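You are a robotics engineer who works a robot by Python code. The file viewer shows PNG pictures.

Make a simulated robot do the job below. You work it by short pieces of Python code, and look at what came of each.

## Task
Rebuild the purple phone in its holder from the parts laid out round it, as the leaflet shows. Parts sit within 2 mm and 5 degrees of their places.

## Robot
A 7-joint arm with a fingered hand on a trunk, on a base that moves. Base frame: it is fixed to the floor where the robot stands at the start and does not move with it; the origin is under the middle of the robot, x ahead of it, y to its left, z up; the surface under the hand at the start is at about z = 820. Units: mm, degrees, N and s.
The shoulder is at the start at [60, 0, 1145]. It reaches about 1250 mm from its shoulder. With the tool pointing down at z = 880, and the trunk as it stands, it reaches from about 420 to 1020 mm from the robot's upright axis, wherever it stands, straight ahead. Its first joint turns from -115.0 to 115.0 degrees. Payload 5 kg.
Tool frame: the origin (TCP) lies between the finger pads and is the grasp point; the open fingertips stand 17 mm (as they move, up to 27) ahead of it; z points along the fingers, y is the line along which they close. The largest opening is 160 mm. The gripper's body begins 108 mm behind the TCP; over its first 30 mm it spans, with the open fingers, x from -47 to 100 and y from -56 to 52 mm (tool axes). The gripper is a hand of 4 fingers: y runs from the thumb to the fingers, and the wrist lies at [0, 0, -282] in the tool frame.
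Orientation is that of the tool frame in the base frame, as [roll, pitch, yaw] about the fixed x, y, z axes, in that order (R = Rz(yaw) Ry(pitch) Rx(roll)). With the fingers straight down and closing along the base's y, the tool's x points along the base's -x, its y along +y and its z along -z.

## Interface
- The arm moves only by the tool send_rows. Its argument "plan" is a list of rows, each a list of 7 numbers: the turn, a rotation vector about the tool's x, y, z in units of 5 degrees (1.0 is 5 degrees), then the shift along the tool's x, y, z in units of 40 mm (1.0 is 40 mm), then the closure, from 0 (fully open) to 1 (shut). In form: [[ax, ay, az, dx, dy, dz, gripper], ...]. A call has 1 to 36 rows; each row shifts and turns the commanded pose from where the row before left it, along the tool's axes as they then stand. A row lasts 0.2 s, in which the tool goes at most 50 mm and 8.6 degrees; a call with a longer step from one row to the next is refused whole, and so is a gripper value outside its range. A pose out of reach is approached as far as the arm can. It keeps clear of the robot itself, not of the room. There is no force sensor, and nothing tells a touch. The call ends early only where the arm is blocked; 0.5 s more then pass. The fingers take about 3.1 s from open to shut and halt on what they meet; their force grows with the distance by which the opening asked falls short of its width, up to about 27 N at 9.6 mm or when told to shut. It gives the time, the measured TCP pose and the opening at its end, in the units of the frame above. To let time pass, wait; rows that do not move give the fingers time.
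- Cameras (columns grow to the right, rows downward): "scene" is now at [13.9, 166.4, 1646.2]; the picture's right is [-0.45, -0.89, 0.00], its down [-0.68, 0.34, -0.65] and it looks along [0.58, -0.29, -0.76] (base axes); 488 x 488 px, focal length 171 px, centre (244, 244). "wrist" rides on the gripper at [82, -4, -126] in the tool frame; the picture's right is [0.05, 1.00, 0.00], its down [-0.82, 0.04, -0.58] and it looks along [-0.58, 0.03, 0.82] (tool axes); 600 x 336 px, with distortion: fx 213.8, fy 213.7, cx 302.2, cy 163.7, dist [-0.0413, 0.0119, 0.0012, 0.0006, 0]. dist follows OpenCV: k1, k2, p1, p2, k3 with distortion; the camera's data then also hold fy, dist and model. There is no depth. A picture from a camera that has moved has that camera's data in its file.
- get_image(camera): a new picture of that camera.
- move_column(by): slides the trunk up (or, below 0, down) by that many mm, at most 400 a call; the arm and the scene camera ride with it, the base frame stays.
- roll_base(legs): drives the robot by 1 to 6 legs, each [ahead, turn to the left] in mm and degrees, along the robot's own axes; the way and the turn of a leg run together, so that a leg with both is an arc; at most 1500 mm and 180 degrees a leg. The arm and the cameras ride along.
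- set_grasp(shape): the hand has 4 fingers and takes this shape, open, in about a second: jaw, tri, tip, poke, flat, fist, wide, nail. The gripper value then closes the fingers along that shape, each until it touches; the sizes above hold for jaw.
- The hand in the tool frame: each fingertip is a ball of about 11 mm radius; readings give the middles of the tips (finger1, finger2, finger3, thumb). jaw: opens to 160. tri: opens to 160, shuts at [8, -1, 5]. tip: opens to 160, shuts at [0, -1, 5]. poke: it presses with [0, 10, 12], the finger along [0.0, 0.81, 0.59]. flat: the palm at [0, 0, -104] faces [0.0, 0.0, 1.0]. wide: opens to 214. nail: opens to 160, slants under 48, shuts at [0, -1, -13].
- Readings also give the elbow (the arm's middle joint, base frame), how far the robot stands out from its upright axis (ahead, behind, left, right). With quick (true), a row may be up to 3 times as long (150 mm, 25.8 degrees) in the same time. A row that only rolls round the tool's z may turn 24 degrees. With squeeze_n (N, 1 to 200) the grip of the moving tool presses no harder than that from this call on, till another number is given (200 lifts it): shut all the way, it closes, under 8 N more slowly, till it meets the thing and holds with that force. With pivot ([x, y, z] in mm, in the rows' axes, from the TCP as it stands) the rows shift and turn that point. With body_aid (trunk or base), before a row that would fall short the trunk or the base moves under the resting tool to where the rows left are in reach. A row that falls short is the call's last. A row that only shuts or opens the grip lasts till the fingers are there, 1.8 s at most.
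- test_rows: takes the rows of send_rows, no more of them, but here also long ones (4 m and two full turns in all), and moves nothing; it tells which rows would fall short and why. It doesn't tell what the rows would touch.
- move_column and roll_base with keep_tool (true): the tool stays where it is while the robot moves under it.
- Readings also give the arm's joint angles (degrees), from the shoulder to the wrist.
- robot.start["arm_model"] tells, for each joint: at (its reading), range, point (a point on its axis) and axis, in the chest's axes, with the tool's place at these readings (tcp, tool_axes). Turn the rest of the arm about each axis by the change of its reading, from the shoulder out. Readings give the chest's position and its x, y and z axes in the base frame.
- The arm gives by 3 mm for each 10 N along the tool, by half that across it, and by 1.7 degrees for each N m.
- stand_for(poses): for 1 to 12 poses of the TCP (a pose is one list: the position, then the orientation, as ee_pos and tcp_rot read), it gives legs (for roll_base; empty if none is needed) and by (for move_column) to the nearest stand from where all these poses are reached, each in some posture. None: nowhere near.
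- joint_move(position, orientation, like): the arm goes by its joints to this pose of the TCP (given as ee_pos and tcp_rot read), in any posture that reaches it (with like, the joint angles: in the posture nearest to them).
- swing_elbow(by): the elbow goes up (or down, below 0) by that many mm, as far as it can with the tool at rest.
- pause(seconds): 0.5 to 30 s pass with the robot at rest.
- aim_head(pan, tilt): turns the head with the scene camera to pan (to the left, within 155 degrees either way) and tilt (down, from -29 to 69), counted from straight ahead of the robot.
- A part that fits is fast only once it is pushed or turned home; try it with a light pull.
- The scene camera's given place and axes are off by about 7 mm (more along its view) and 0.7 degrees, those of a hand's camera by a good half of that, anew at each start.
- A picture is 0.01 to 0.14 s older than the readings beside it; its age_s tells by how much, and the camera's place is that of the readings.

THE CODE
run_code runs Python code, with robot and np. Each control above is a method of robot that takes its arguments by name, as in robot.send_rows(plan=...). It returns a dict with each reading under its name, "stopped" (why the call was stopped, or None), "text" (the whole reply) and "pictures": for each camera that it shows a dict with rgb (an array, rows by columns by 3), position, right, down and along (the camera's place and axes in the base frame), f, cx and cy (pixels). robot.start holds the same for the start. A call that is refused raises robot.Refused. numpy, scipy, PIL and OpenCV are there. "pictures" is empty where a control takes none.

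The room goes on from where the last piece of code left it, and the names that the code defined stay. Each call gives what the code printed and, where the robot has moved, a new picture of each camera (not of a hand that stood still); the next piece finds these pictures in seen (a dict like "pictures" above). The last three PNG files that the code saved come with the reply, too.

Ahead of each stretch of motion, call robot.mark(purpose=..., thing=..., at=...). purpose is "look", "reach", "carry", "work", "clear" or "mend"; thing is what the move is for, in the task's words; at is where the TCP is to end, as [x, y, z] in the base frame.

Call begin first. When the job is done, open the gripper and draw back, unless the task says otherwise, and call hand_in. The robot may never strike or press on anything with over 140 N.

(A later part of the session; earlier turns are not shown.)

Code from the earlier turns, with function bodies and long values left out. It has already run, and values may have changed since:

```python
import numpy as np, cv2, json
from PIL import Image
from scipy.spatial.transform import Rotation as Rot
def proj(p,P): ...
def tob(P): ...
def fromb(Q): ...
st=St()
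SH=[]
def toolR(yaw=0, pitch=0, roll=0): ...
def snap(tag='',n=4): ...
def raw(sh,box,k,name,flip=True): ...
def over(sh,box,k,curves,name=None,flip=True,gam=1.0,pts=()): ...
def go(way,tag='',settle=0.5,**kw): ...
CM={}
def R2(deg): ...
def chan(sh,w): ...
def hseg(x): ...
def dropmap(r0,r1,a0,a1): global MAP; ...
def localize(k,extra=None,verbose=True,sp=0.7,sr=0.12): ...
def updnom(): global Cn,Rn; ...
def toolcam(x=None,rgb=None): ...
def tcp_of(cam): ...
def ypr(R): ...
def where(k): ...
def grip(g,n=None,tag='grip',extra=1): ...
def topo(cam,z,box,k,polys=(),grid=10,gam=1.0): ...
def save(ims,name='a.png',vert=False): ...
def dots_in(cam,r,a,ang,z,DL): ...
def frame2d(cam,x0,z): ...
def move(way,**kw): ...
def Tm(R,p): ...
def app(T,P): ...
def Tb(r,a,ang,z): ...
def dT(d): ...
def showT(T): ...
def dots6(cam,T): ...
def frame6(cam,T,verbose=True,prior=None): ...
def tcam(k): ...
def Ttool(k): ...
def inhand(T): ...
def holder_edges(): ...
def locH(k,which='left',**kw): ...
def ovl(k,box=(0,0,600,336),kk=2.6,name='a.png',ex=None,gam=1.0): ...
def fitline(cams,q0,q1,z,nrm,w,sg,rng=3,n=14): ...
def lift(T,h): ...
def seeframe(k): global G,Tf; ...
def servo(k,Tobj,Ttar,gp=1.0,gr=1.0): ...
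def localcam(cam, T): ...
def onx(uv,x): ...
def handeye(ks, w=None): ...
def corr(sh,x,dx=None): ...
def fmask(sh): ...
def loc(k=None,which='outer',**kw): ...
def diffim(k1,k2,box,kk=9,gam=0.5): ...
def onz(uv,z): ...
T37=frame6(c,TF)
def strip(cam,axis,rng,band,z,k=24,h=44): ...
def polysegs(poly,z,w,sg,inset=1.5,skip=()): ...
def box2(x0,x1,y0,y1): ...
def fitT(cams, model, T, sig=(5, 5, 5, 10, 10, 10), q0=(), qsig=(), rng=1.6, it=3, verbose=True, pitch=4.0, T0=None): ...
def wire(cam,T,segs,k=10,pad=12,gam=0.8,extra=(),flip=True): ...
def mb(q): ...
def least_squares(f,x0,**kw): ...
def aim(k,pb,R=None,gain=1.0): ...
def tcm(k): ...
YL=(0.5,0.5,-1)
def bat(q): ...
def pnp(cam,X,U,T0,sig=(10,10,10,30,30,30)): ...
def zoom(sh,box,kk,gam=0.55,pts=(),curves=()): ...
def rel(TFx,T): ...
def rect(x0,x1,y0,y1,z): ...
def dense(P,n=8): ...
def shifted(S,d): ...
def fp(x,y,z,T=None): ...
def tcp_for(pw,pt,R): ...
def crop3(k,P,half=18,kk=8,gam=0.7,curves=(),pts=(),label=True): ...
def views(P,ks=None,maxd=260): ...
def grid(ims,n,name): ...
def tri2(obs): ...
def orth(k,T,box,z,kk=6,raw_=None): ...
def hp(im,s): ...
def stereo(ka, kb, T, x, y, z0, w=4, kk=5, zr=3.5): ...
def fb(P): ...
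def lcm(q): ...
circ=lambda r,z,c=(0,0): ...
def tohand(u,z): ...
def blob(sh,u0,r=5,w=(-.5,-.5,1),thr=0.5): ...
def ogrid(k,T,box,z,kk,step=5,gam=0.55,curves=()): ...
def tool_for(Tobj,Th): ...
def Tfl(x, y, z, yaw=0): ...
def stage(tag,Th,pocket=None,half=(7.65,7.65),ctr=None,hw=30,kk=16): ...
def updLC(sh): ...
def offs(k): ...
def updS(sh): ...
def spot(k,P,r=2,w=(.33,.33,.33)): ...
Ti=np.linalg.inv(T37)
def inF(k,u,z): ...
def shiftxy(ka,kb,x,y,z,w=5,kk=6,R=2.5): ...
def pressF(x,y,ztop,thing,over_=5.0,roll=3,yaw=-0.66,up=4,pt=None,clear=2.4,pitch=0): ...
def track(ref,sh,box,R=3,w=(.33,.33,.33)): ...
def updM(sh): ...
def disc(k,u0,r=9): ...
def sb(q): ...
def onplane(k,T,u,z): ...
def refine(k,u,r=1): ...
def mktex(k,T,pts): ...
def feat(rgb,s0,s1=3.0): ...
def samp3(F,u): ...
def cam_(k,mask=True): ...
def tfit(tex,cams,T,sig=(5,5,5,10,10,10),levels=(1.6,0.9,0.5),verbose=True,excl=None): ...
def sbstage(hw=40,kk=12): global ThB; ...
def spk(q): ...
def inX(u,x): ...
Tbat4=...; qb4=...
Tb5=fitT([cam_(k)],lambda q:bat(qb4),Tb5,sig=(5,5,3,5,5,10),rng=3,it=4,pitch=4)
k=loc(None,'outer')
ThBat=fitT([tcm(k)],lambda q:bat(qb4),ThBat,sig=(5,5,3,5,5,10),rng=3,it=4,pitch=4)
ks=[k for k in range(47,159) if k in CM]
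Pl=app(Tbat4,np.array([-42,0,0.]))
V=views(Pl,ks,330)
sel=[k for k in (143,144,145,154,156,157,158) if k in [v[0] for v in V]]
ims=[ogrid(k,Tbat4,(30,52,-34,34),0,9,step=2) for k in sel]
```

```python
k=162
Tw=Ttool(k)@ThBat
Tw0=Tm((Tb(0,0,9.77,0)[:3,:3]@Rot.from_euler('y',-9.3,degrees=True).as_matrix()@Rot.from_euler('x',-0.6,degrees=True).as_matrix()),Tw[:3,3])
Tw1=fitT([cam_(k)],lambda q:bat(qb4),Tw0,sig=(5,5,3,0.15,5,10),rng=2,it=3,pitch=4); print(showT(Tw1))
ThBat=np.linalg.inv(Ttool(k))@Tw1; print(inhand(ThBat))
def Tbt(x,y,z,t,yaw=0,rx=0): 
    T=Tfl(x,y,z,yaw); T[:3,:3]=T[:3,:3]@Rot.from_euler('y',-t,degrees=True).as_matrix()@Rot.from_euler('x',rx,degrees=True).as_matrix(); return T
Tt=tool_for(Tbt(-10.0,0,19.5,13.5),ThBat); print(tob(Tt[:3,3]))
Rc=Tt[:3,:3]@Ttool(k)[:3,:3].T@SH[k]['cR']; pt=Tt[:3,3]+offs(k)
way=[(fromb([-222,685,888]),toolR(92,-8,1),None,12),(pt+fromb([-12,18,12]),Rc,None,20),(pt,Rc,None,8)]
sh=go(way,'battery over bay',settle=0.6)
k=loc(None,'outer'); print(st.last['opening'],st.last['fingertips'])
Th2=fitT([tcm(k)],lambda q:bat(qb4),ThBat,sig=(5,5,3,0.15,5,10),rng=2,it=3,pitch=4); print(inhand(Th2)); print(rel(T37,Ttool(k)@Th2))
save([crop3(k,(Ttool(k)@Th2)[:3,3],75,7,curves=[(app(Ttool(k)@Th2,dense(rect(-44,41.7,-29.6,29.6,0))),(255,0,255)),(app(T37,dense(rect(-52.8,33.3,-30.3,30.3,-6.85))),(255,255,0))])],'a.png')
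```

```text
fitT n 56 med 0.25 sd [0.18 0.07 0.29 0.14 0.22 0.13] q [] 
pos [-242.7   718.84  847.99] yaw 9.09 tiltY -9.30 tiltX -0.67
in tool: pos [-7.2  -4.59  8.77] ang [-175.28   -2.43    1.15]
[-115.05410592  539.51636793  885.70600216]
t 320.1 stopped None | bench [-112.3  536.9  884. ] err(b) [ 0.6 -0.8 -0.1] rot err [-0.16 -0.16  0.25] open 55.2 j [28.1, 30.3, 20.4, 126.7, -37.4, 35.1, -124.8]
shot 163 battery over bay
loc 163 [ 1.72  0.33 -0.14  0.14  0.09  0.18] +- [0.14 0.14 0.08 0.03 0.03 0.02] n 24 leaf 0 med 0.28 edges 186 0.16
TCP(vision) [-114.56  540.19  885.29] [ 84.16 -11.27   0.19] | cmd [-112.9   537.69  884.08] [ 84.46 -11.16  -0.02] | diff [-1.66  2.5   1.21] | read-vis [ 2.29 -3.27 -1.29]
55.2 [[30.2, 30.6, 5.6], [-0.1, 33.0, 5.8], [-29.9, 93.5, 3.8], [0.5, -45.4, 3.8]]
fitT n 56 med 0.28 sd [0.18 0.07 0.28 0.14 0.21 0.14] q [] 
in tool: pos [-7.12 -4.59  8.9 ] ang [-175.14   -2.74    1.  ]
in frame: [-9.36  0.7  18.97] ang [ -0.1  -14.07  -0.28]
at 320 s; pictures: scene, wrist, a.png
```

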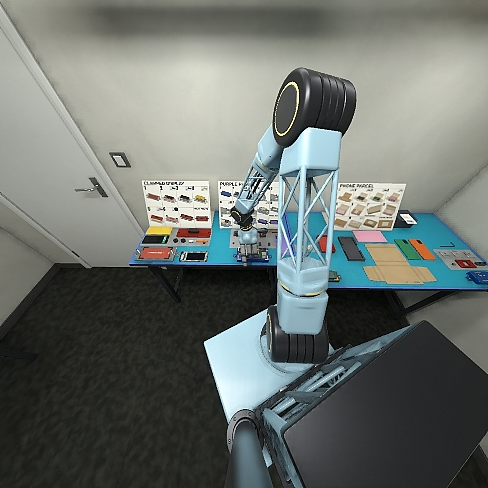

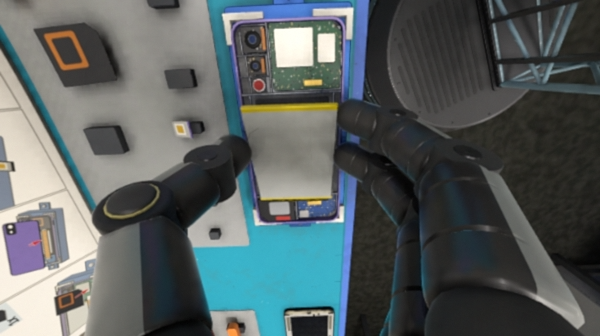

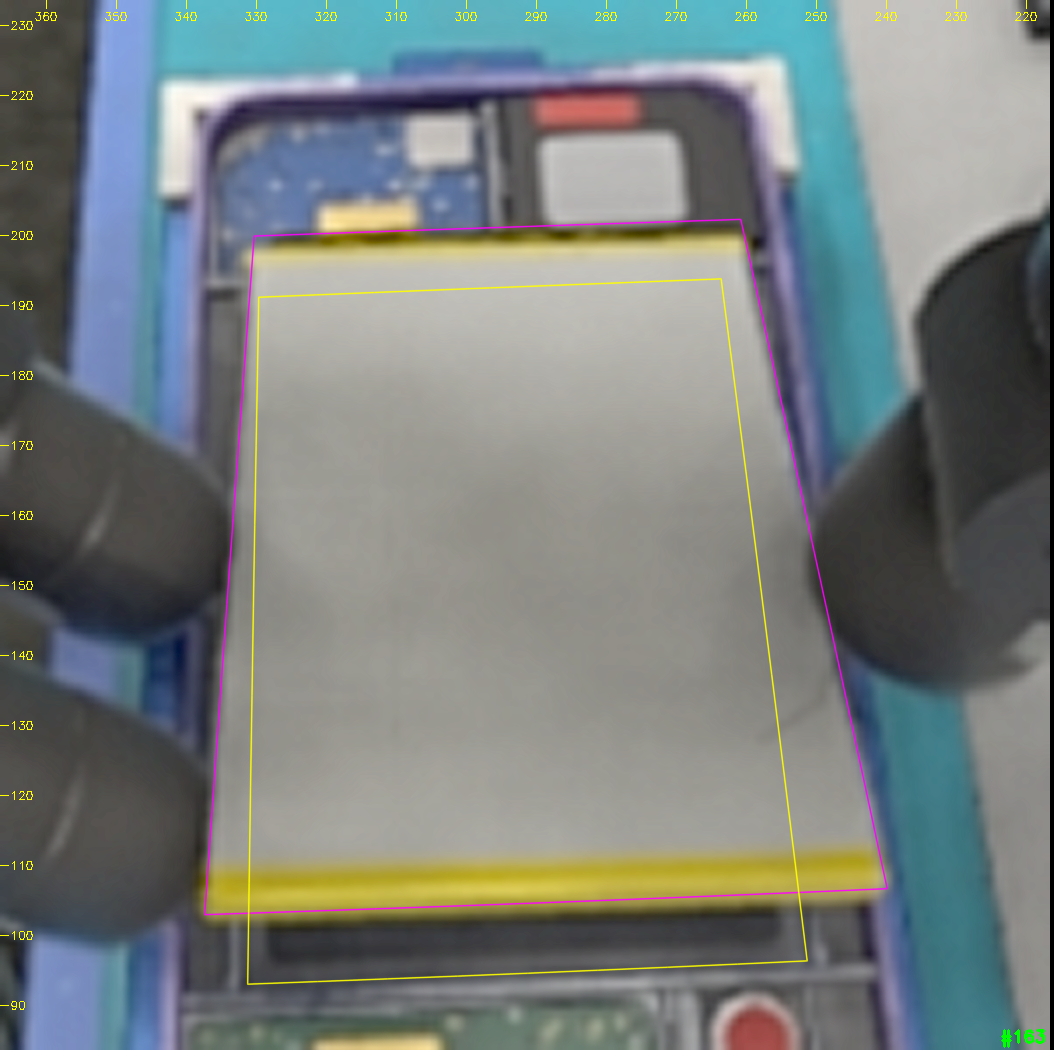

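```python
k=163
def bat2(q):
    W,l1,l2,e2=q; S=lambda a,b,n,sg,w:(np.array(a,float),np.array(b,float),np.array(n,float),sg,w)
    return [S([e2,-W/2+3,0],[e2,W/2-3,0],[1,0,0],-1,YL),S([l2,-W/2+3,0],[l2,W/2-3,0],[1,0,0],1,YL),S([l1,-W/2+3,0],[l1,W/2-3,0],[1,0,0],-1,YL),
            S([-37,W/2,0],[37,W/2,0],[0,1,0],-1,(1,1,1)),S([-37,-W/2,0],[37,-W/2,0],[0,-1,0],-1,(1,1,1))]
q2=np.array([59.1,-38.66,38.16,42.08])
def showbat(k,name='a.png'):
    global Th2
    Th2=fitT([tcm(k)],lambda q:bat2(q2),Th2,sig=(5,5,3,5,5,10),rng=2,it=3,pitch=3,verbose=2); print(inhand(Th2)); Tw=Ttool(k)@Th2; print(rel(T37,Tw))
    M=Ti@Tw; print('left end',app(M,[[-44,0,0],[-44,0,-4.6]]).round(2).tolist(),'right end',app(M,[41.7,0,0]).round(2))
    print('balls',app(Ti@Ttool(k),np.array(st.last['fingertips'])).round(1).tolist())
    save([crop3(k,Tw[:3,3],75,7,curves=[(app(Tw,dense(rect(-44,41.7,-29.6,29.6,0))),(255,0,255)),(app(T37,dense(rect(-52.8,33.3,-30.3,30.3,-6.85))),(255,255,0)),(app(T37,dense(rect(-82,82,-37.7,37.7,0))),(0,255,0))])],name)
showbat(163)
```

```text
fitT n 75 med 0.2 sd [0.17 0.09 0.27 0.29 0.2  0.14] q [] [(0, 0, 0.3), (0, 1, -0.5), (0, 2, -0.0), (0, 3, -0.1), (0, 4, -0.1)]
in tool: pos [-7.35 -4.94  9.23] ang [-174.5    -2.45   -0.68]
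in frame: [-9.48  1.06 18.6 ] ang [  0.55 -13.77  -2.09]
left end [[-52.21, 0.65, 8.12], [-51.12, 0.49, 3.66]] right end [31.02  1.45 28.52]
balls [[23.3, -37.5, 29.8], [-6.5, -37.3, 23.6], [-41.4, -94.9, 20.0], [0.8, 40.8, 25.3]]
at 320 s; pictures: a.png
```

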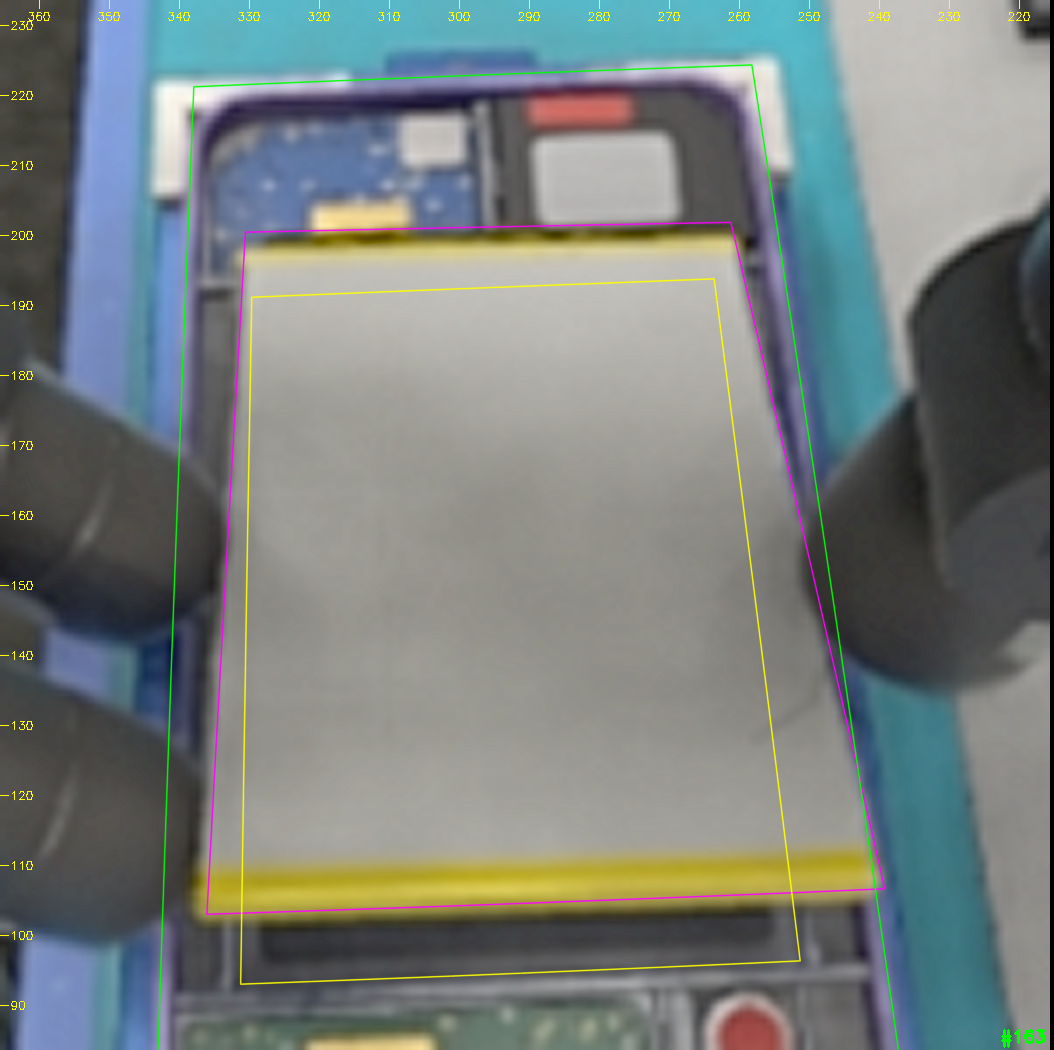

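```python
k=163
C=rect(-44,41.7,-29.6,29.6,0)
print(proj(tcm(k),app(Th2,C)).round(2)); print(proj(CM[k],app(Ttool(k)@Th2,C)).round(2))
ims=[]
for kk_ in (162,163):
  for c in C:
    u=proj(tcm(kk_),app(Th2,c[None]))[0]; x0,y0=int(u[0])-12,int(u[1])-12
    ims.append(over(SH[kk_],(x0,y0,x0+24,y0+24),12,[(proj(tcm(kk_),app(Th2,dense(C))),(255,0,255))],gam=0.7))
grid(ims,4,'a.png')
```

```text
[[330.44 200.33]
 [335.95 102.88]
 [239.11 106.53]
 [261.09 201.74]]
[[330.44 200.33]
 [335.95 102.88]
 [239.11 106.53]
 [261.09 201.74]]
at 320 s; pictures: a.png
```

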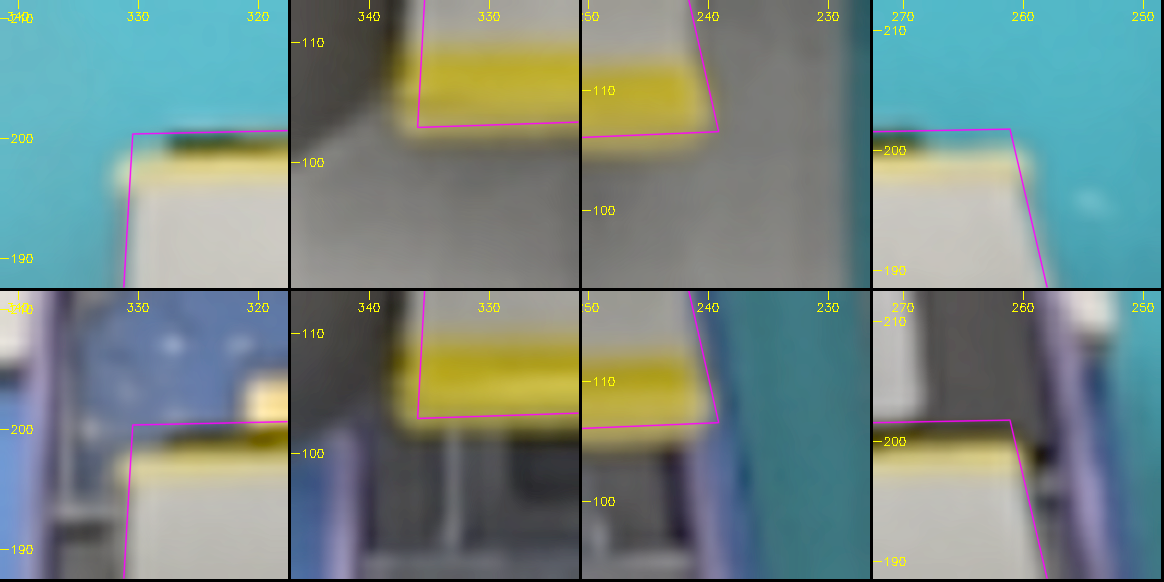

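```python
k=163
ThBat=Th2@Tm(Rot.from_euler('ZX',[-0.45,0.9],degrees=True).as_matrix(),np.array([0,-0.5,0]))
print(rel(T37,Ttool(k)@ThBat))
pc,Rc=servo(k,Ttool(k)@ThBat,Tbt(-9.5,0,7.6,11.8))
sh=go([(pc,Rc,None,2.5)],'battery down',settle=0.6)
k=loc(None,'outer')
showbat(k); print('rigid:',rel(T37,Ttool(k)@ThBat),app(Ti@Ttool(k)@ThBat,[[-44,0,-4.6],[41.7,0,0]]).round(2))
```

```text
in frame: [-9.48  0.56 18.61] ang [  0.09 -13.78  -1.08]
t 322.1 stopped None | bench [-112.1  536.6  875.6] err(b) [ 0.5 -0.4  2.8] rot err [-0.19 -0.12 -0.13] open 55.9 j [29.0, 30.7, 20.3, 127.8, -38.2, 31.7, -125.0]
shot 164 battery down
loc 164 [ 0.26 -0.22 -0.23  0.15  0.07  0.13] +- [0.13 0.14 0.07 0.03 0.03 0.02] n 22 leaf 0 med 0.27 edges 178 0.16
TCP(vision) [-113.41  539.16  875.16] [84.49 -9.3  -0.46] | cmd [-112.6   536.98  872.82] [84.47 -9.22 -0.81] | diff [-0.81  2.18  2.34] | read-vis [ 1.32 -2.6   0.44]
fitT n 76 med 0.21 sd [0.17 0.11 0.28 0.3  0.21 0.15] q [] [(0, 0, 0.2), (0, 1, -0.4), (0, 2, -0.0), (0, 3, -0.1), (0, 4, -0.1)]
in tool: pos [-7.62 -5.15  9.44] ang [-174.15   -1.42   -1.63]
in frame: [-8.91  0.36  8.46] ang [  1.16 -10.83  -2.24]
left end [[-52.12, -0.51, 0.19], [-51.25, -0.67, -4.32]] right end [32.04  1.19 16.3 ]
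balls [[24.7, -38.4, 18.2], [-5.3, -38.2, 13.0], [-39.9, -96.1, 9.8], [1.5, 39.8, 15.6]]
rigid: in frame: [-8.69 -0.36  8.73] ang [  0.35 -11.87  -0.24] [[-50.8   -0.64  -4.83]
 [ 32.12  -0.11  17.31]]
at 322 s; pictures: scene, wrist, a.png
```

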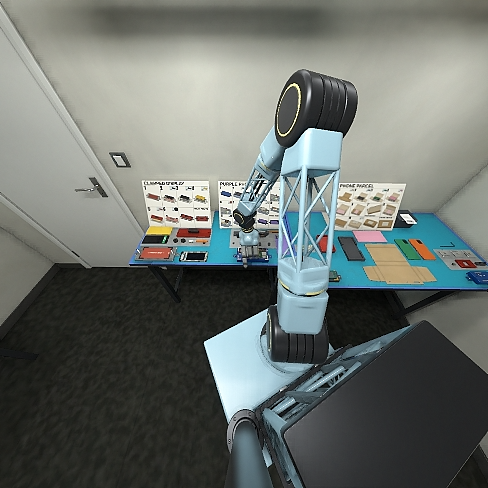

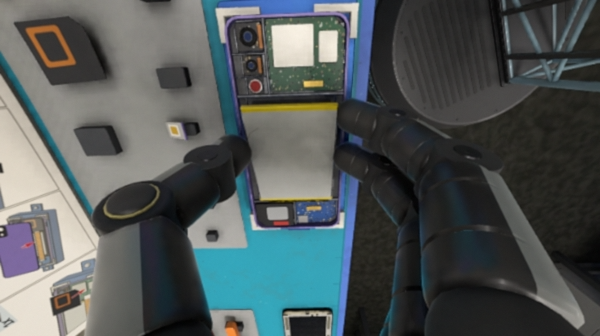

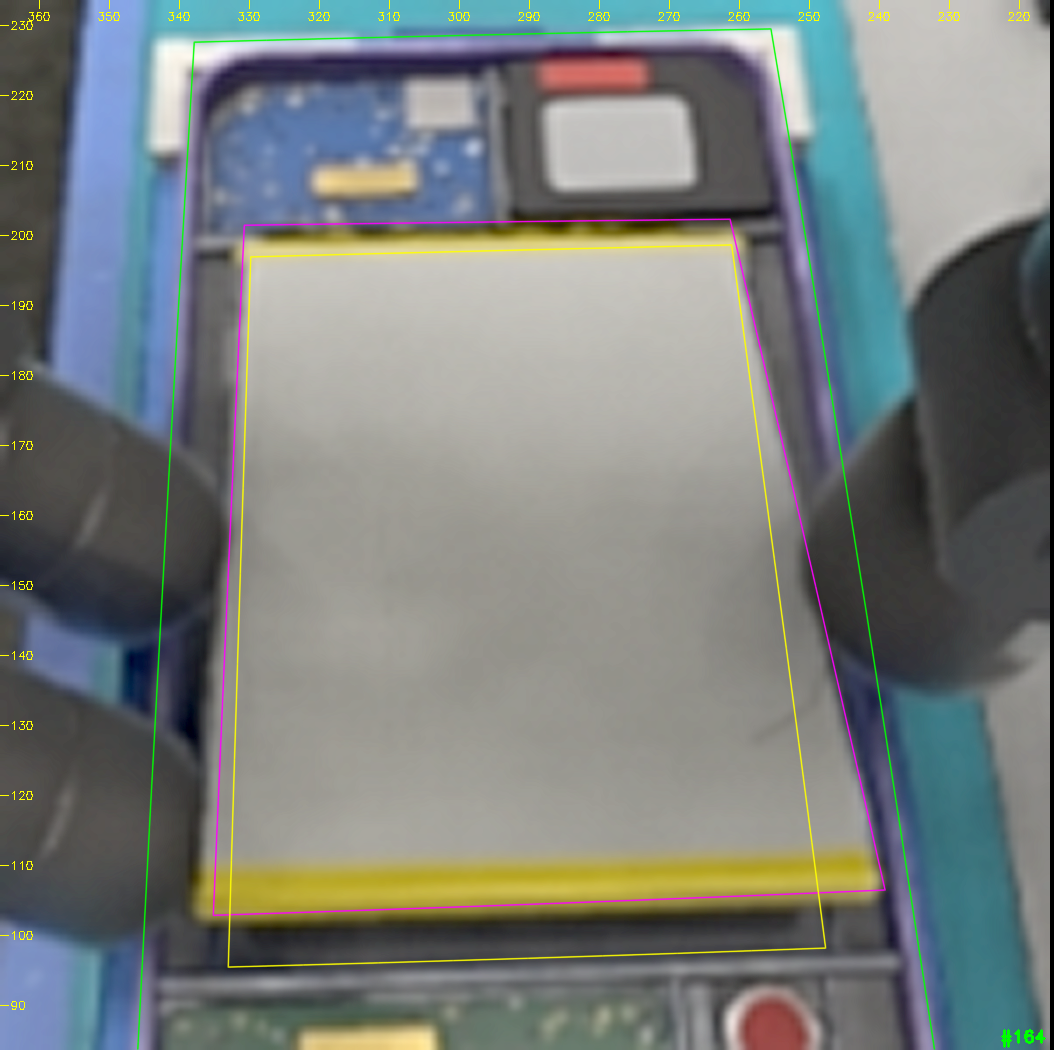

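```python
sh=go([(st.p+fromb([-0.4,1.2,0]),None,None,1.5)],'battery shift',settle=0.6)
k=loc(None,'outer')
showbat(k); print('rigid:',rel(T37,Ttool(k)@ThBat),app(Ti@Ttool(k)@ThBat,[[-44,0,-4.6],[41.7,0,0]]).round(2))
```

```text
t 323.1 stopped None | bench [-112.1  538.1  872.6] err(b) [ 0.9 -0.1 -0.2] rot err [-0.19 -0.12 -0.13] open 55.5 j [28.9, 30.9, 20.2, 127.6, -38.3, 31.7, -124.9]
shot 165 battery shift
loc 165 [0.89 0.37 0.33 0.12 0.13 0.12] +- [0.13 0.13 0.07 0.03 0.03 0.02] n 25 leaf 0 med 0.26 edges 177 0.17
TCP(vision) [-114.33  540.38  874.5 ] [84.51 -9.31 -0.52] | cmd [-113.    538.18  872.82] [84.47 -9.22 -0.81] | diff [-1.33  2.2   1.68] | read-vis [ 2.25 -2.25 -1.9 ]
fitT n 75 med 0.24 sd [0.15 0.1  0.26 0.3  0.19 0.15] q [] [(0, 0, 0.2), (0, 1, -0.4), (0, 2, 0.0), (0, 3, -0.1), (0, 4, -0.2)]
in tool: pos [-7.35 -4.81  9.14] ang [-174.53   -2.06   -0.85]
in frame: [-9.66  1.22  8.14] ang [  0.79 -11.49  -1.34]
left end [[-52.77, 0.62, -0.63], [-51.85, 0.53, -5.13]] right end [31.2   1.78 16.45]
balls [[23.8, -37.1, 17.5], [-6.2, -37.0, 12.3], [-40.8, -94.9, 9.0], [0.5, 41.1, 15.0]]
rigid: in frame: [-9.62  0.85  8.06] ang [  0.37 -11.89  -0.18] [[-51.72   0.57  -5.51]
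 [ 31.19   1.11  16.66]]
at 323 s; pictures: scene, wrist, a.png
```

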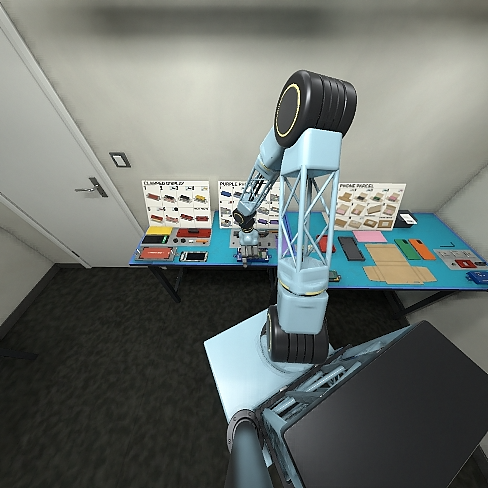

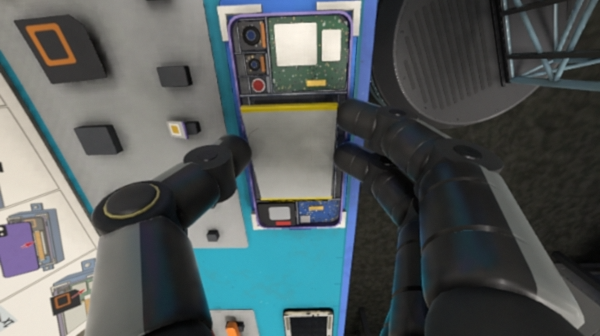

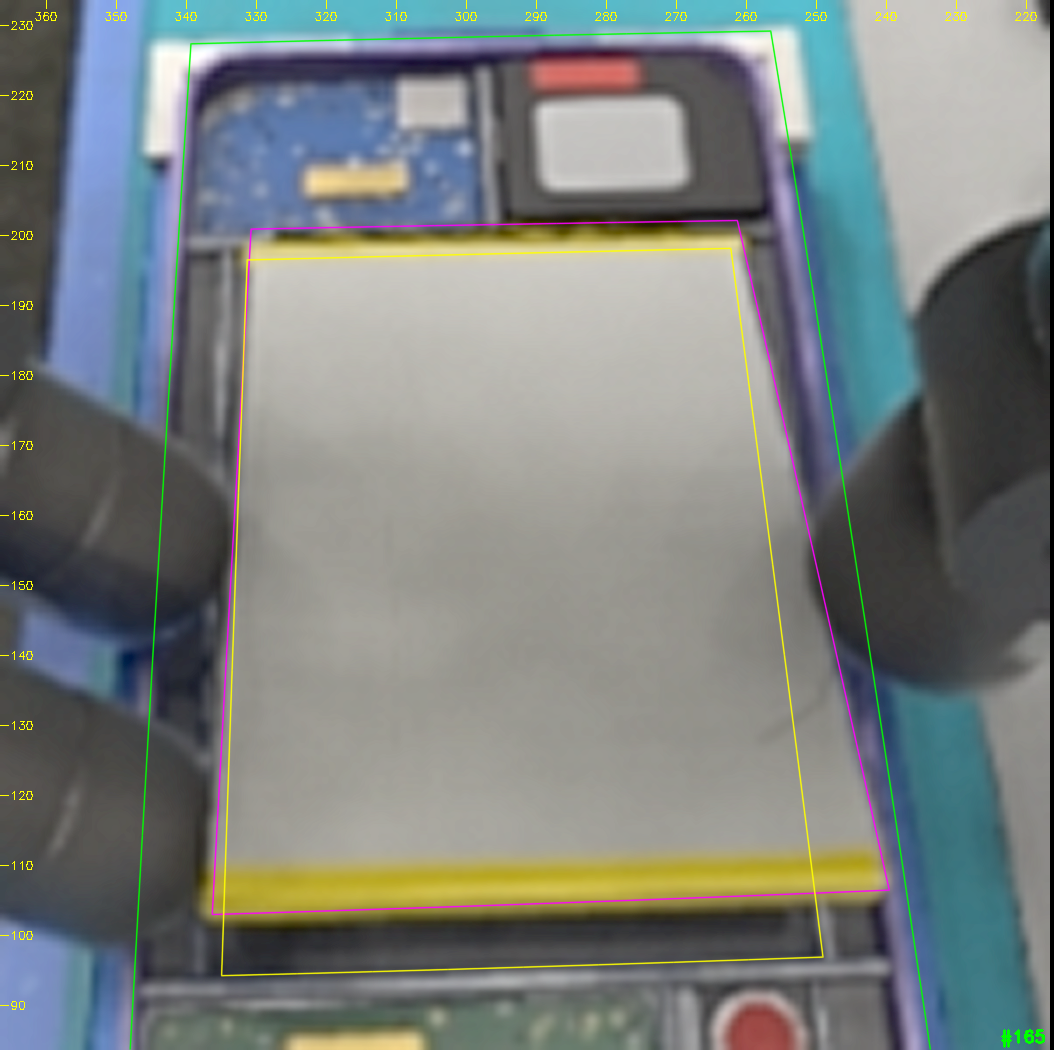

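```python
def prof(k,x0,x1,z,ys=np.arange(-42,42,0.1)):
    o=[]
    for x in np.linspace(x0,x1,8):
        u=proj(CM[k],app(T37,np.c_[np.full(len(ys),x),ys,np.full(len(ys),z)])).astype(np.float32)
        o.append(cv2.remap(SH[k]['rgb'],u[None,:,0],u[None,:,1],cv2.INTER_CUBIC)[0].astype(float))
    return ys,np.mean(o,0)
from scipy.signal import find_peaks
for k,xr in [(165,(29.5,32.5)),(164,(29.5,32.5)),(163,(27,32)),(165,(-50,-35)),(150,(-40,20)),(156,(-40,20)),(37,(-40,20)),(145,(-45,0))]:
    for z in (-4.2,-5.5):
        ys,p=prof(k,*xr,z); g=p.mean(1); pk,_=find_peaks(g,prominence=6); print(k,xr,z,[(round(ys[i],1),int(g[i])) for i in pk if 26<abs(ys[i])<41])
save([ogrid(165,T37,(-62,-36,-42,42),-4.2,10,step=2),ogrid(165,T37,(-62,-36,-42,42),-0.6,10,step=2),ogrid(164,T37,(-62,-36,-42,42),-0.2,10,step=2),ogrid(165,T37,(20,44,-42,42),-4.2,10,step=2)],'a.png')
```

```text
165 (29.5, 32.5) -4.2 [(np.float64(-32.3), 53), (np.float64(30.3), 88), (np.float64(37.7), 89)]
165 (29.5, 32.5) -5.5 [(np.float64(-32.4), 53), (np.float64(30.7), 88), (np.float64(38.1), 89)]
164 (29.5, 32.5) -4.2 [(np.float64(-35.2), 42), (np.float64(-29.8), 33), (np.float64(28.7), 53), (np.float64(34.2), 53), (np.float64(38.4), 105)]
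164 (29.5, 32.5) -5.5 [(np.float64(-38.7), 57), (np.float64(-35.5), 42), (np.float64(-30.2), 32), (np.float64(29.0), 52), (np.float64(34.7), 52), (np.float64(38.8), 105)]
163 (27, 32) -4.2 [(np.float64(-38.4), 86), (np.float64(-31.4), 68), (np.float64(28.6), 69), (np.float64(31.2), 70), (np.float64(38.4), 90)]
163 (27, 32) -5.5 [(np.float64(-38.6), 87), (np.float64(-31.5), 67), (np.float64(28.9), 67), (np.float64(31.5), 69), (np.float64(38.8), 90)]
165 (-50, -35) -4.2 [(np.float64(-39.4), 124), (np.float64(-32.3), 104), (np.float64(37.4), 106)]
165 (-50, -35) -5.5 [(np.float64(-39.7), 121), (np.float64(-32.6), 104), (np.float64(37.8), 106)]
150 (-40, 20) -4.2 [(np.float64(-36.5), 164), (np.float64(-33.7), 108), (np.float64(-31.6), 130), (np.float64(-29.8), 147), (np.float64(27.7), 52), (np.float64(31.0), 52), (np.float64(39.6), 67)]
150 (-40, 20) -5.5 [(np.float64(-36.3), 164), (np.float64(-33.5), 108), (np.float64(-31.3), 132), (np.float64(-29.5), 147), (np.float64(28.4), 51)]
156 (-40, 20) -4.2 [(np.float64(-37.2), 107), (np.float64(-33.3), 102), (np.float64(-31.5), 144), (np.float64(-29.5), 159), (np.float64(27.9), 114), (np.float64(30.9), 96), (np.float64(39.3), 118)]
156 (-40, 20) -5.5 [(np.float64(-37.2), 107), (np.float64(-33.4), 103), (np.float64(-31.5), 141), (np.float64(-29.4), 159), (np.float64(28.5), 115), (np.float64(31.5), 95), (np.float64(39.9), 118)]
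37 (-40, 20) -4.2 [(np.float64(28.5), 132), (np.float64(34.9), 100), (np.float64(38.5), 133)]
37 (-40, 20) -5.5 [(np.float64(28.8), 132), (np.float64(35.4), 100), (np.float64(38.9), 133)]
145 (-45, 0) -4.2 [(np.float64(-35.6), 129), (np.float64(-30.3), 116)]
145 (-45, 0) -5.5 [(np.float64(-35.1), 129), (np.float64(-29.7), 116)]
at 323 s; pictures: a.png
```

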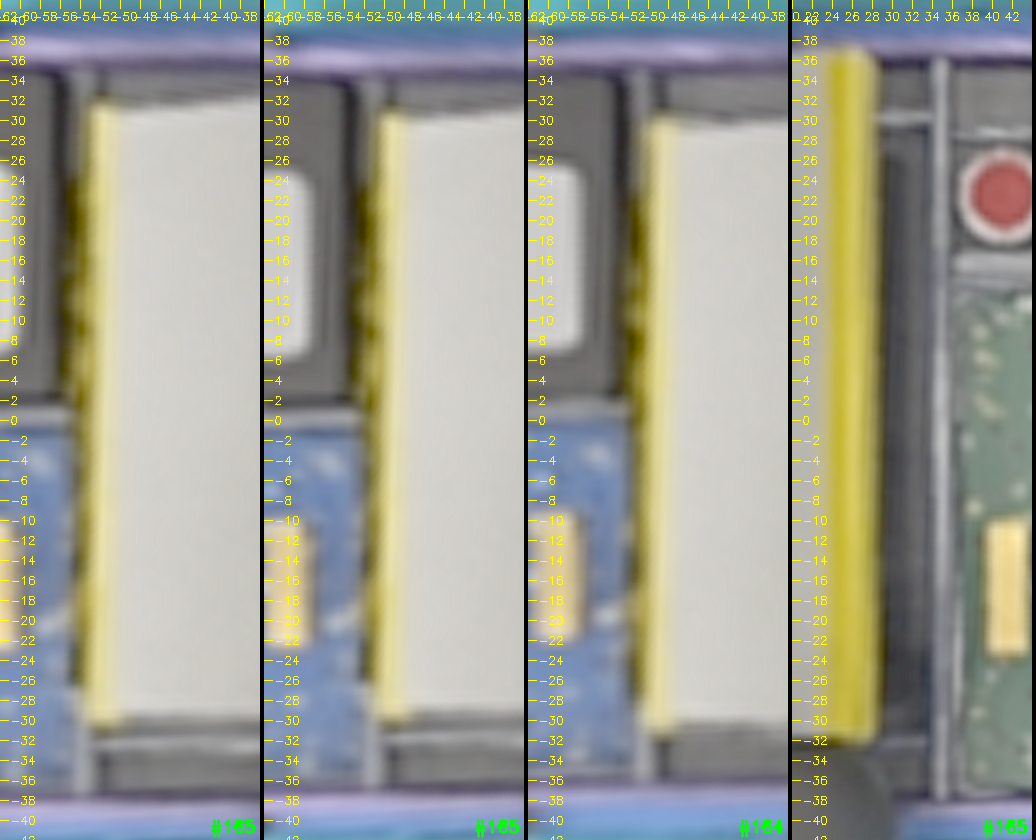

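```python
for k in (163,164,165):
    for xr,z in [((66,80),-4.8),((-80,-68),-4.8),((-60,-45),0),((45,60),0),((-60,-45),-9.3),((45,60),-9.3)]:
        ys,p=prof(k,*xr,z,ys=np.arange(-52,52,0.1)); g=p.mean(1); d=np.abs(np.gradient(p,axis=0)).sum(1); pk,_=find_peaks(d,prominence=2.0)
        print(k,xr,z,[float(round(ys[i],1)) for i in pk if 33<abs(ys[i])<50])
save([ogrid(k,T37,(-92,-55,-50,50),-4.8,9,step=5) for k in (163,164,165)],'a.png')
```

```text
163 (66, 80) -4.8 [-45.6, -43.6, -39.5, -38.5, -37.1, -35.8, -33.3, 33.4, 36.1, 37.7, 42.4]
163 (-80, -68) -4.8 [-45.8, -43.5, -39.5, -38.4, -37.5, -34.6, 37.2, 42.1]
163 (-60, -45) 0 [-44.7, -41.2, -36.8, -35.5, -34.8, 36.1, 37.7, 43.8, 49.7]
163 (45, 60) 0 [-44.8, -41.0, -36.8, -34.4, 34.7, 36.3, 37.8, 49.9]
163 (-60, -45) -9.3 [-46.9, -43.0, -38.5, -36.9, 34.9, 38.5, 40.4, 46.7]
163 (45, 60) -9.3 [-46.7, -42.9, -38.4, -36.0, 37.1, 38.6, 38.8, 40.5]
164 (66, 80) -4.8 [-45.5, -43.6, -42.0, -39.6, -38.3, -37.2, -35.9, -34.8, 33.4, 35.9, 37.8, 42.5]
164 (-80, -68) -4.8 [-45.6, -43.7, -39.4, -37.5, 37.3, 42.2]
164 (-60, -45) 0 [-44.7, -40.9, -36.9, -35.3, 36.0, 37.6, 39.7, 48.5]
164 (45, 60) 0 [-44.5, -42.1, -41.1, -37.9, -36.6, -35.3, 34.7, 36.2, 37.9, 48.6]
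164 (-60, -45) -9.3 [-46.7, -42.9, -38.6, 38.8, 40.6]
164 (45, 60) -9.3 [-47.0, -44.2, -43.2, -39.8, -38.3, -37.0, 37.3, 39.0, 40.7]
165 (66, 80) -4.8 [-45.1, -43.8, -39.5, -38.2, -36.8, -36.4, -34.6, 35.1, 36.6, 38.4, 42.4]
165 (-80, -68) -4.8 [-45.7, -43.6, -38.0, 36.6, 42.3]
165 (-60, -45) 0 [-44.6, -40.7, -37.4, -35.8, 35.2, 37.0, 39.6, 48.8]
165 (45, 60) 0 [-44.2, -42.0, -41.0, -38.7, -37.4, -36.0, 33.8, 35.4, 37.0, 39.1, 48.8]
165 (-60, -45) -9.3 [-46.7, -42.8, -39.3, -37.6, -33.7, 37.9, 39.7]
165 (45, 60) -9.3 [-46.9, -46.7, -44.2, -43.0, -40.6, -39.2, -37.7, -33.2, 36.4, 38.2, 39.8, 41.9]
at 323 s; pictures: a.png
```

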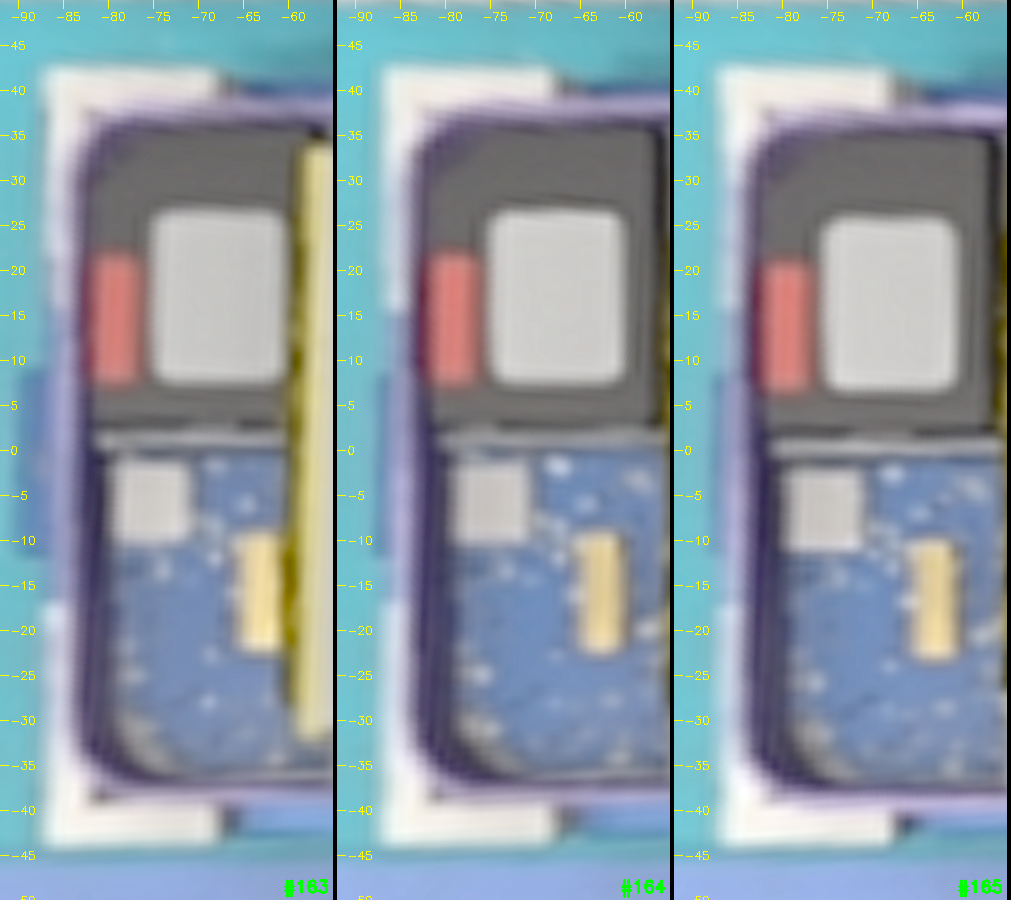

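```python
def gridpts(x0,x1,y0,y1,z,s=0.7):
    gx,gy=np.meshgrid(np.arange(x0,x1,s),np.arange(y0,y1,s)); return np.c_[gx.ravel(),gy.ravel(),np.full(gx.size,z)]
ptsF=np.r_[gridpts(38,79,-33,12,-2.6),gridpts(38,79,16,32,-1.5),gridpts(-79,-66,3,30,-2.5),gridpts(-79,-66,-30,0,-5.5)]
texF=mktex(163,T37,ptsF)
for k in (164,165):
    TF_=tfit(texF,[cam_(k)],T37,sig=(3,3,3,3,3,3)); print(k,rel(T37,TF_))
T165=TF_
```

```text
tfit n [6750] ncc 0.969 sd [0.02 0.03 0.06 0.18 0.05 0.02]
164 in frame: [ 0.38  0.03 -0.17] ang [0.07 0.17 0.05]
tfit n [6750] ncc 0.97 sd [0.02 0.03 0.06 0.19 0.05 0.02]
165 in frame: [-0.02 -0.77 -0.35] ang [0.12 0.3  0.14]
at 323 s; pictures: none, as the robot has not moved
```

```python
T37_old=T37.copy()
T37=T37_old@Tm(Rot.from_euler('z',0.05,degrees=True).as_matrix(),np.array([0,-0.78,0])); Ti=np.linalg.inv(T37)
Rc=Rot.from_euler('z',-0.3,degrees=True).as_matrix()@st.R
sh=go([(st.p+fromb([-0.8,-1.4,-0.3]),Rc,None,1.5)],'battery centre',settle=0.6)
k=loc(None,'outer')
TF_=tfit(texF,[cam_(k)],T37,sig=(3,3,3,3,3,3)); print('frame',rel(T37,TF_))
showbat(k); print('rigid:',rel(T37,Ttool(k)@ThBat),app(Ti@Ttool(k)@ThBat,[[-44,0,-4.6],[41.7,0,0]]).round(2))
```

```text
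t 324.5 stopped None | bench [-111.4  535.9  873.9] err(b) [ 2.4 -0.9  1.4] rot err [-0.22  0.08  0.07] open 55.5 j [28.7, 30.8, 20.1, 127.7, -38.1, 31.7, -124.4]
shot 166 battery centre
loc 166 [ 1.08  0.79 -0.17  0.08  0.15  0.25] +- [0.13 0.13 0.07 0.03 0.03 0.02] n 26 leaf 0 med 0.23 edges 177 0.18
TCP(vision) [-114.86  539.26  874.45] [84.   -9.3  -0.55] | cmd [-113.8   536.78  872.52] [84.17 -9.22 -0.81] | diff [-1.06  2.48  1.93] | read-vis [ 3.44 -3.37 -0.55]
tfit n [6750] ncc 0.962 sd [0.02 0.03 0.06 0.18 0.05 0.02]
frame in frame: [-0.05 -0.   -0.41] ang [-0.01  0.36 -0.15]
fitT n 76 med 0.15 sd [0.15 0.09 0.24 0.29 0.19 0.14] q [] [(0, 0, 0.2), (0, 1, -0.4), (0, 2, -0.0), (0, 3, -0.1), (0, 4, -0.1)]
in tool: pos [-7.4  -5.23  9.33] ang [-174.34   -2.1    -1.41]
in frame: [-10.1    1.36   7.9 ] ang [  0.42 -11.52  -1.9 ]
left end [[-53.21, 1.04, -0.89], [-52.29, 0.89, -5.39]] right end [30.76  1.66 16.22]
balls [[22.8, -37.6, 16.8], [-6.7, -37.1, 11.9], [-42.1, -94.9, 8.9], [0.4, 40.7, 15.0]]
rigid: in frame: [-10.09   0.57   8.02] ang [ -0.19 -11.88  -0.15] [[-52.2    0.7   -5.54]
 [ 30.71   0.43  16.6 ]]
at 324 s; pictures: scene, wrist, a.png
```

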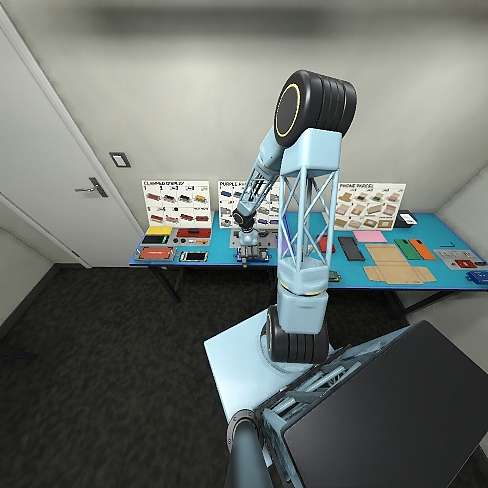

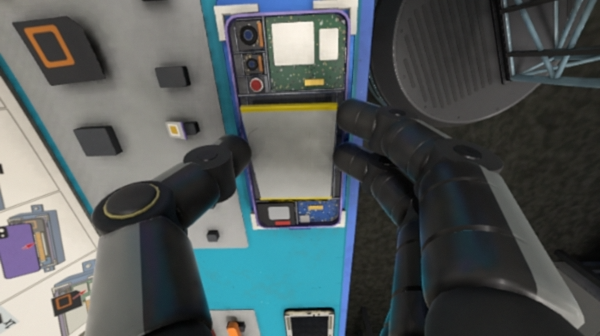

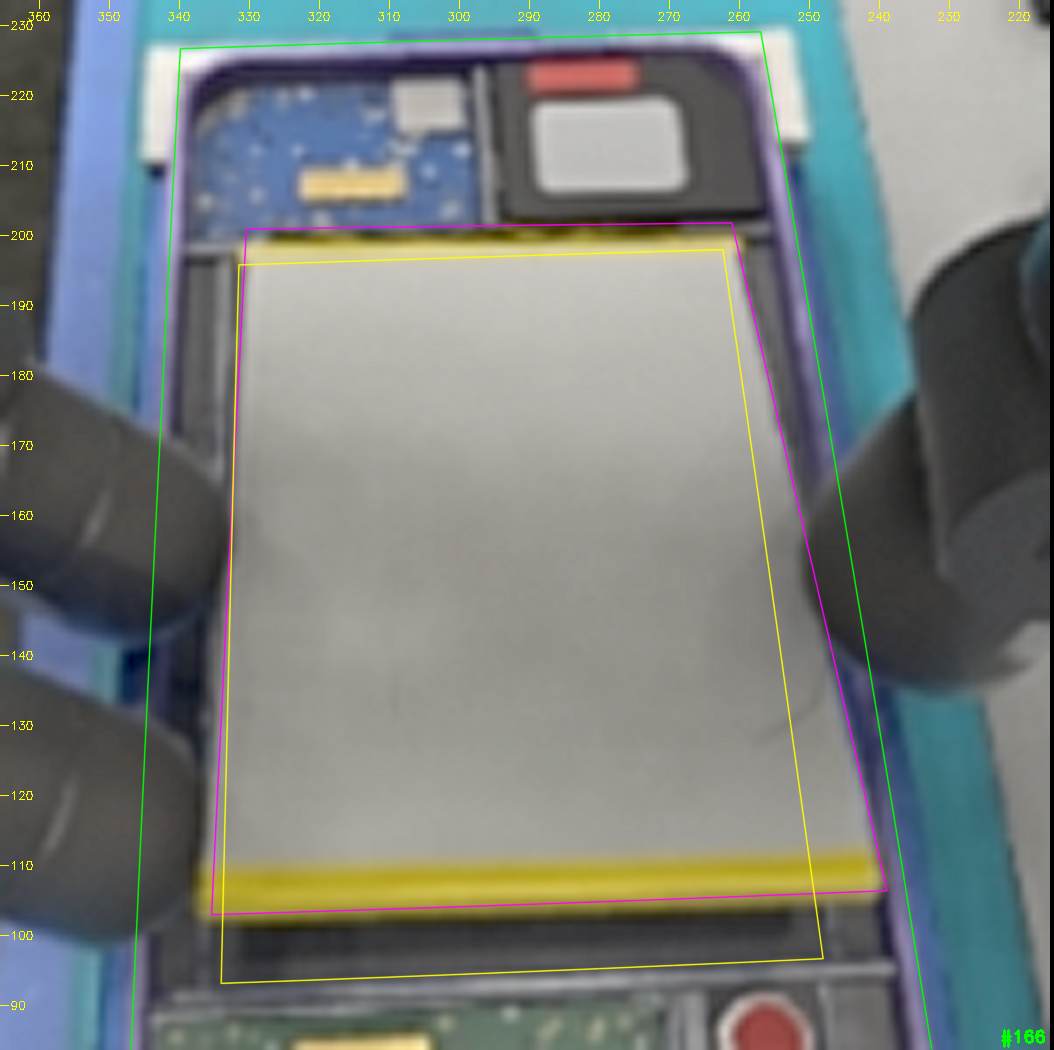

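```python
r=move([(st.p+fromb([0,-0.8,0]),None,None,1.5)])
robot.mark(purpose='clear',thing='battery',at=[float(v) for v in st.p])
sh=grip(0.56,None,'release battery',1)
r=robot.pause(seconds=0.5); st.last=r; sh=snap('after release'); k=loc(None,'outer'); print(r['opening'],r['fingertips'])
Tbf=fitT([cam_(k)],lambda q:bat2(q2),Tbt(-8.6,0,-2.3,0),sig=(5,5,3,5,5,10),rng=3,it=4,pitch=3,verbose=2); print(rel(T37,Tbf))
save([crop3(k,Tbf[:3,3],75,7,curves=[(app(Tbf,dense(rect(-44,41.7,-29.6,29.6,0))),(255,0,255))])],'a.png')
Image.fromarray(ogrid(k,T37,(-64,46,-42,42),-2.4,10)).save('b.png')
```

```text
t 327.0 stopped None | bench [-112.9  534.5  872.7] err(b) [ 0.9 -1.5  0.2] rot err [-0.12  0.08  0.07] open 70.7 j [28.5, 30.8, 20.0, 127.9, -38.3, 31.5, -124.1]
tips [[29.9, 45.5, 6.2], [-0.4, 46.1, 5.9], [-30.4, 122.8, -12.6], [0.2, -48.2, 3.5]]
shot 167 release battery
loc 168 [0.81 0.23 0.84 0.15 0.08 0.16] +- [0.13 0.13 0.07 0.03 0.03 0.02] n 25 leaf 0 med 0.22 edges 186 0.16
TCP(vision) [-114.94  537.85  873.66] [83.99 -9.33 -0.6 ] | cmd [-113.8   535.98  872.52] [84.17 -9.22 -0.81] | diff [-1.14  1.87  1.14] | read-vis [ 2.   -3.39 -0.96]
70.5 [[29.9, 45.5, 6.2], [-0.4, 46.1, 5.9], [-29.0, 121.9, -12.2], [0.2, -48.2, 3.5]]
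fitT n 93 med 0.16 sd [0.06 0.05 0.18 0.41 0.22 0.1 ] q [] [(0, 0, -0.1), (0, 1, 0.9), (0, 2, -0.1), (0, 3, -0.2), (0, 4, -0.0)]
in frame: [-8.5   2.95 -4.02] ang [0.87 1.65 1.25]
at 327 s; pictures: scene, wrist, a.png, b.png
```

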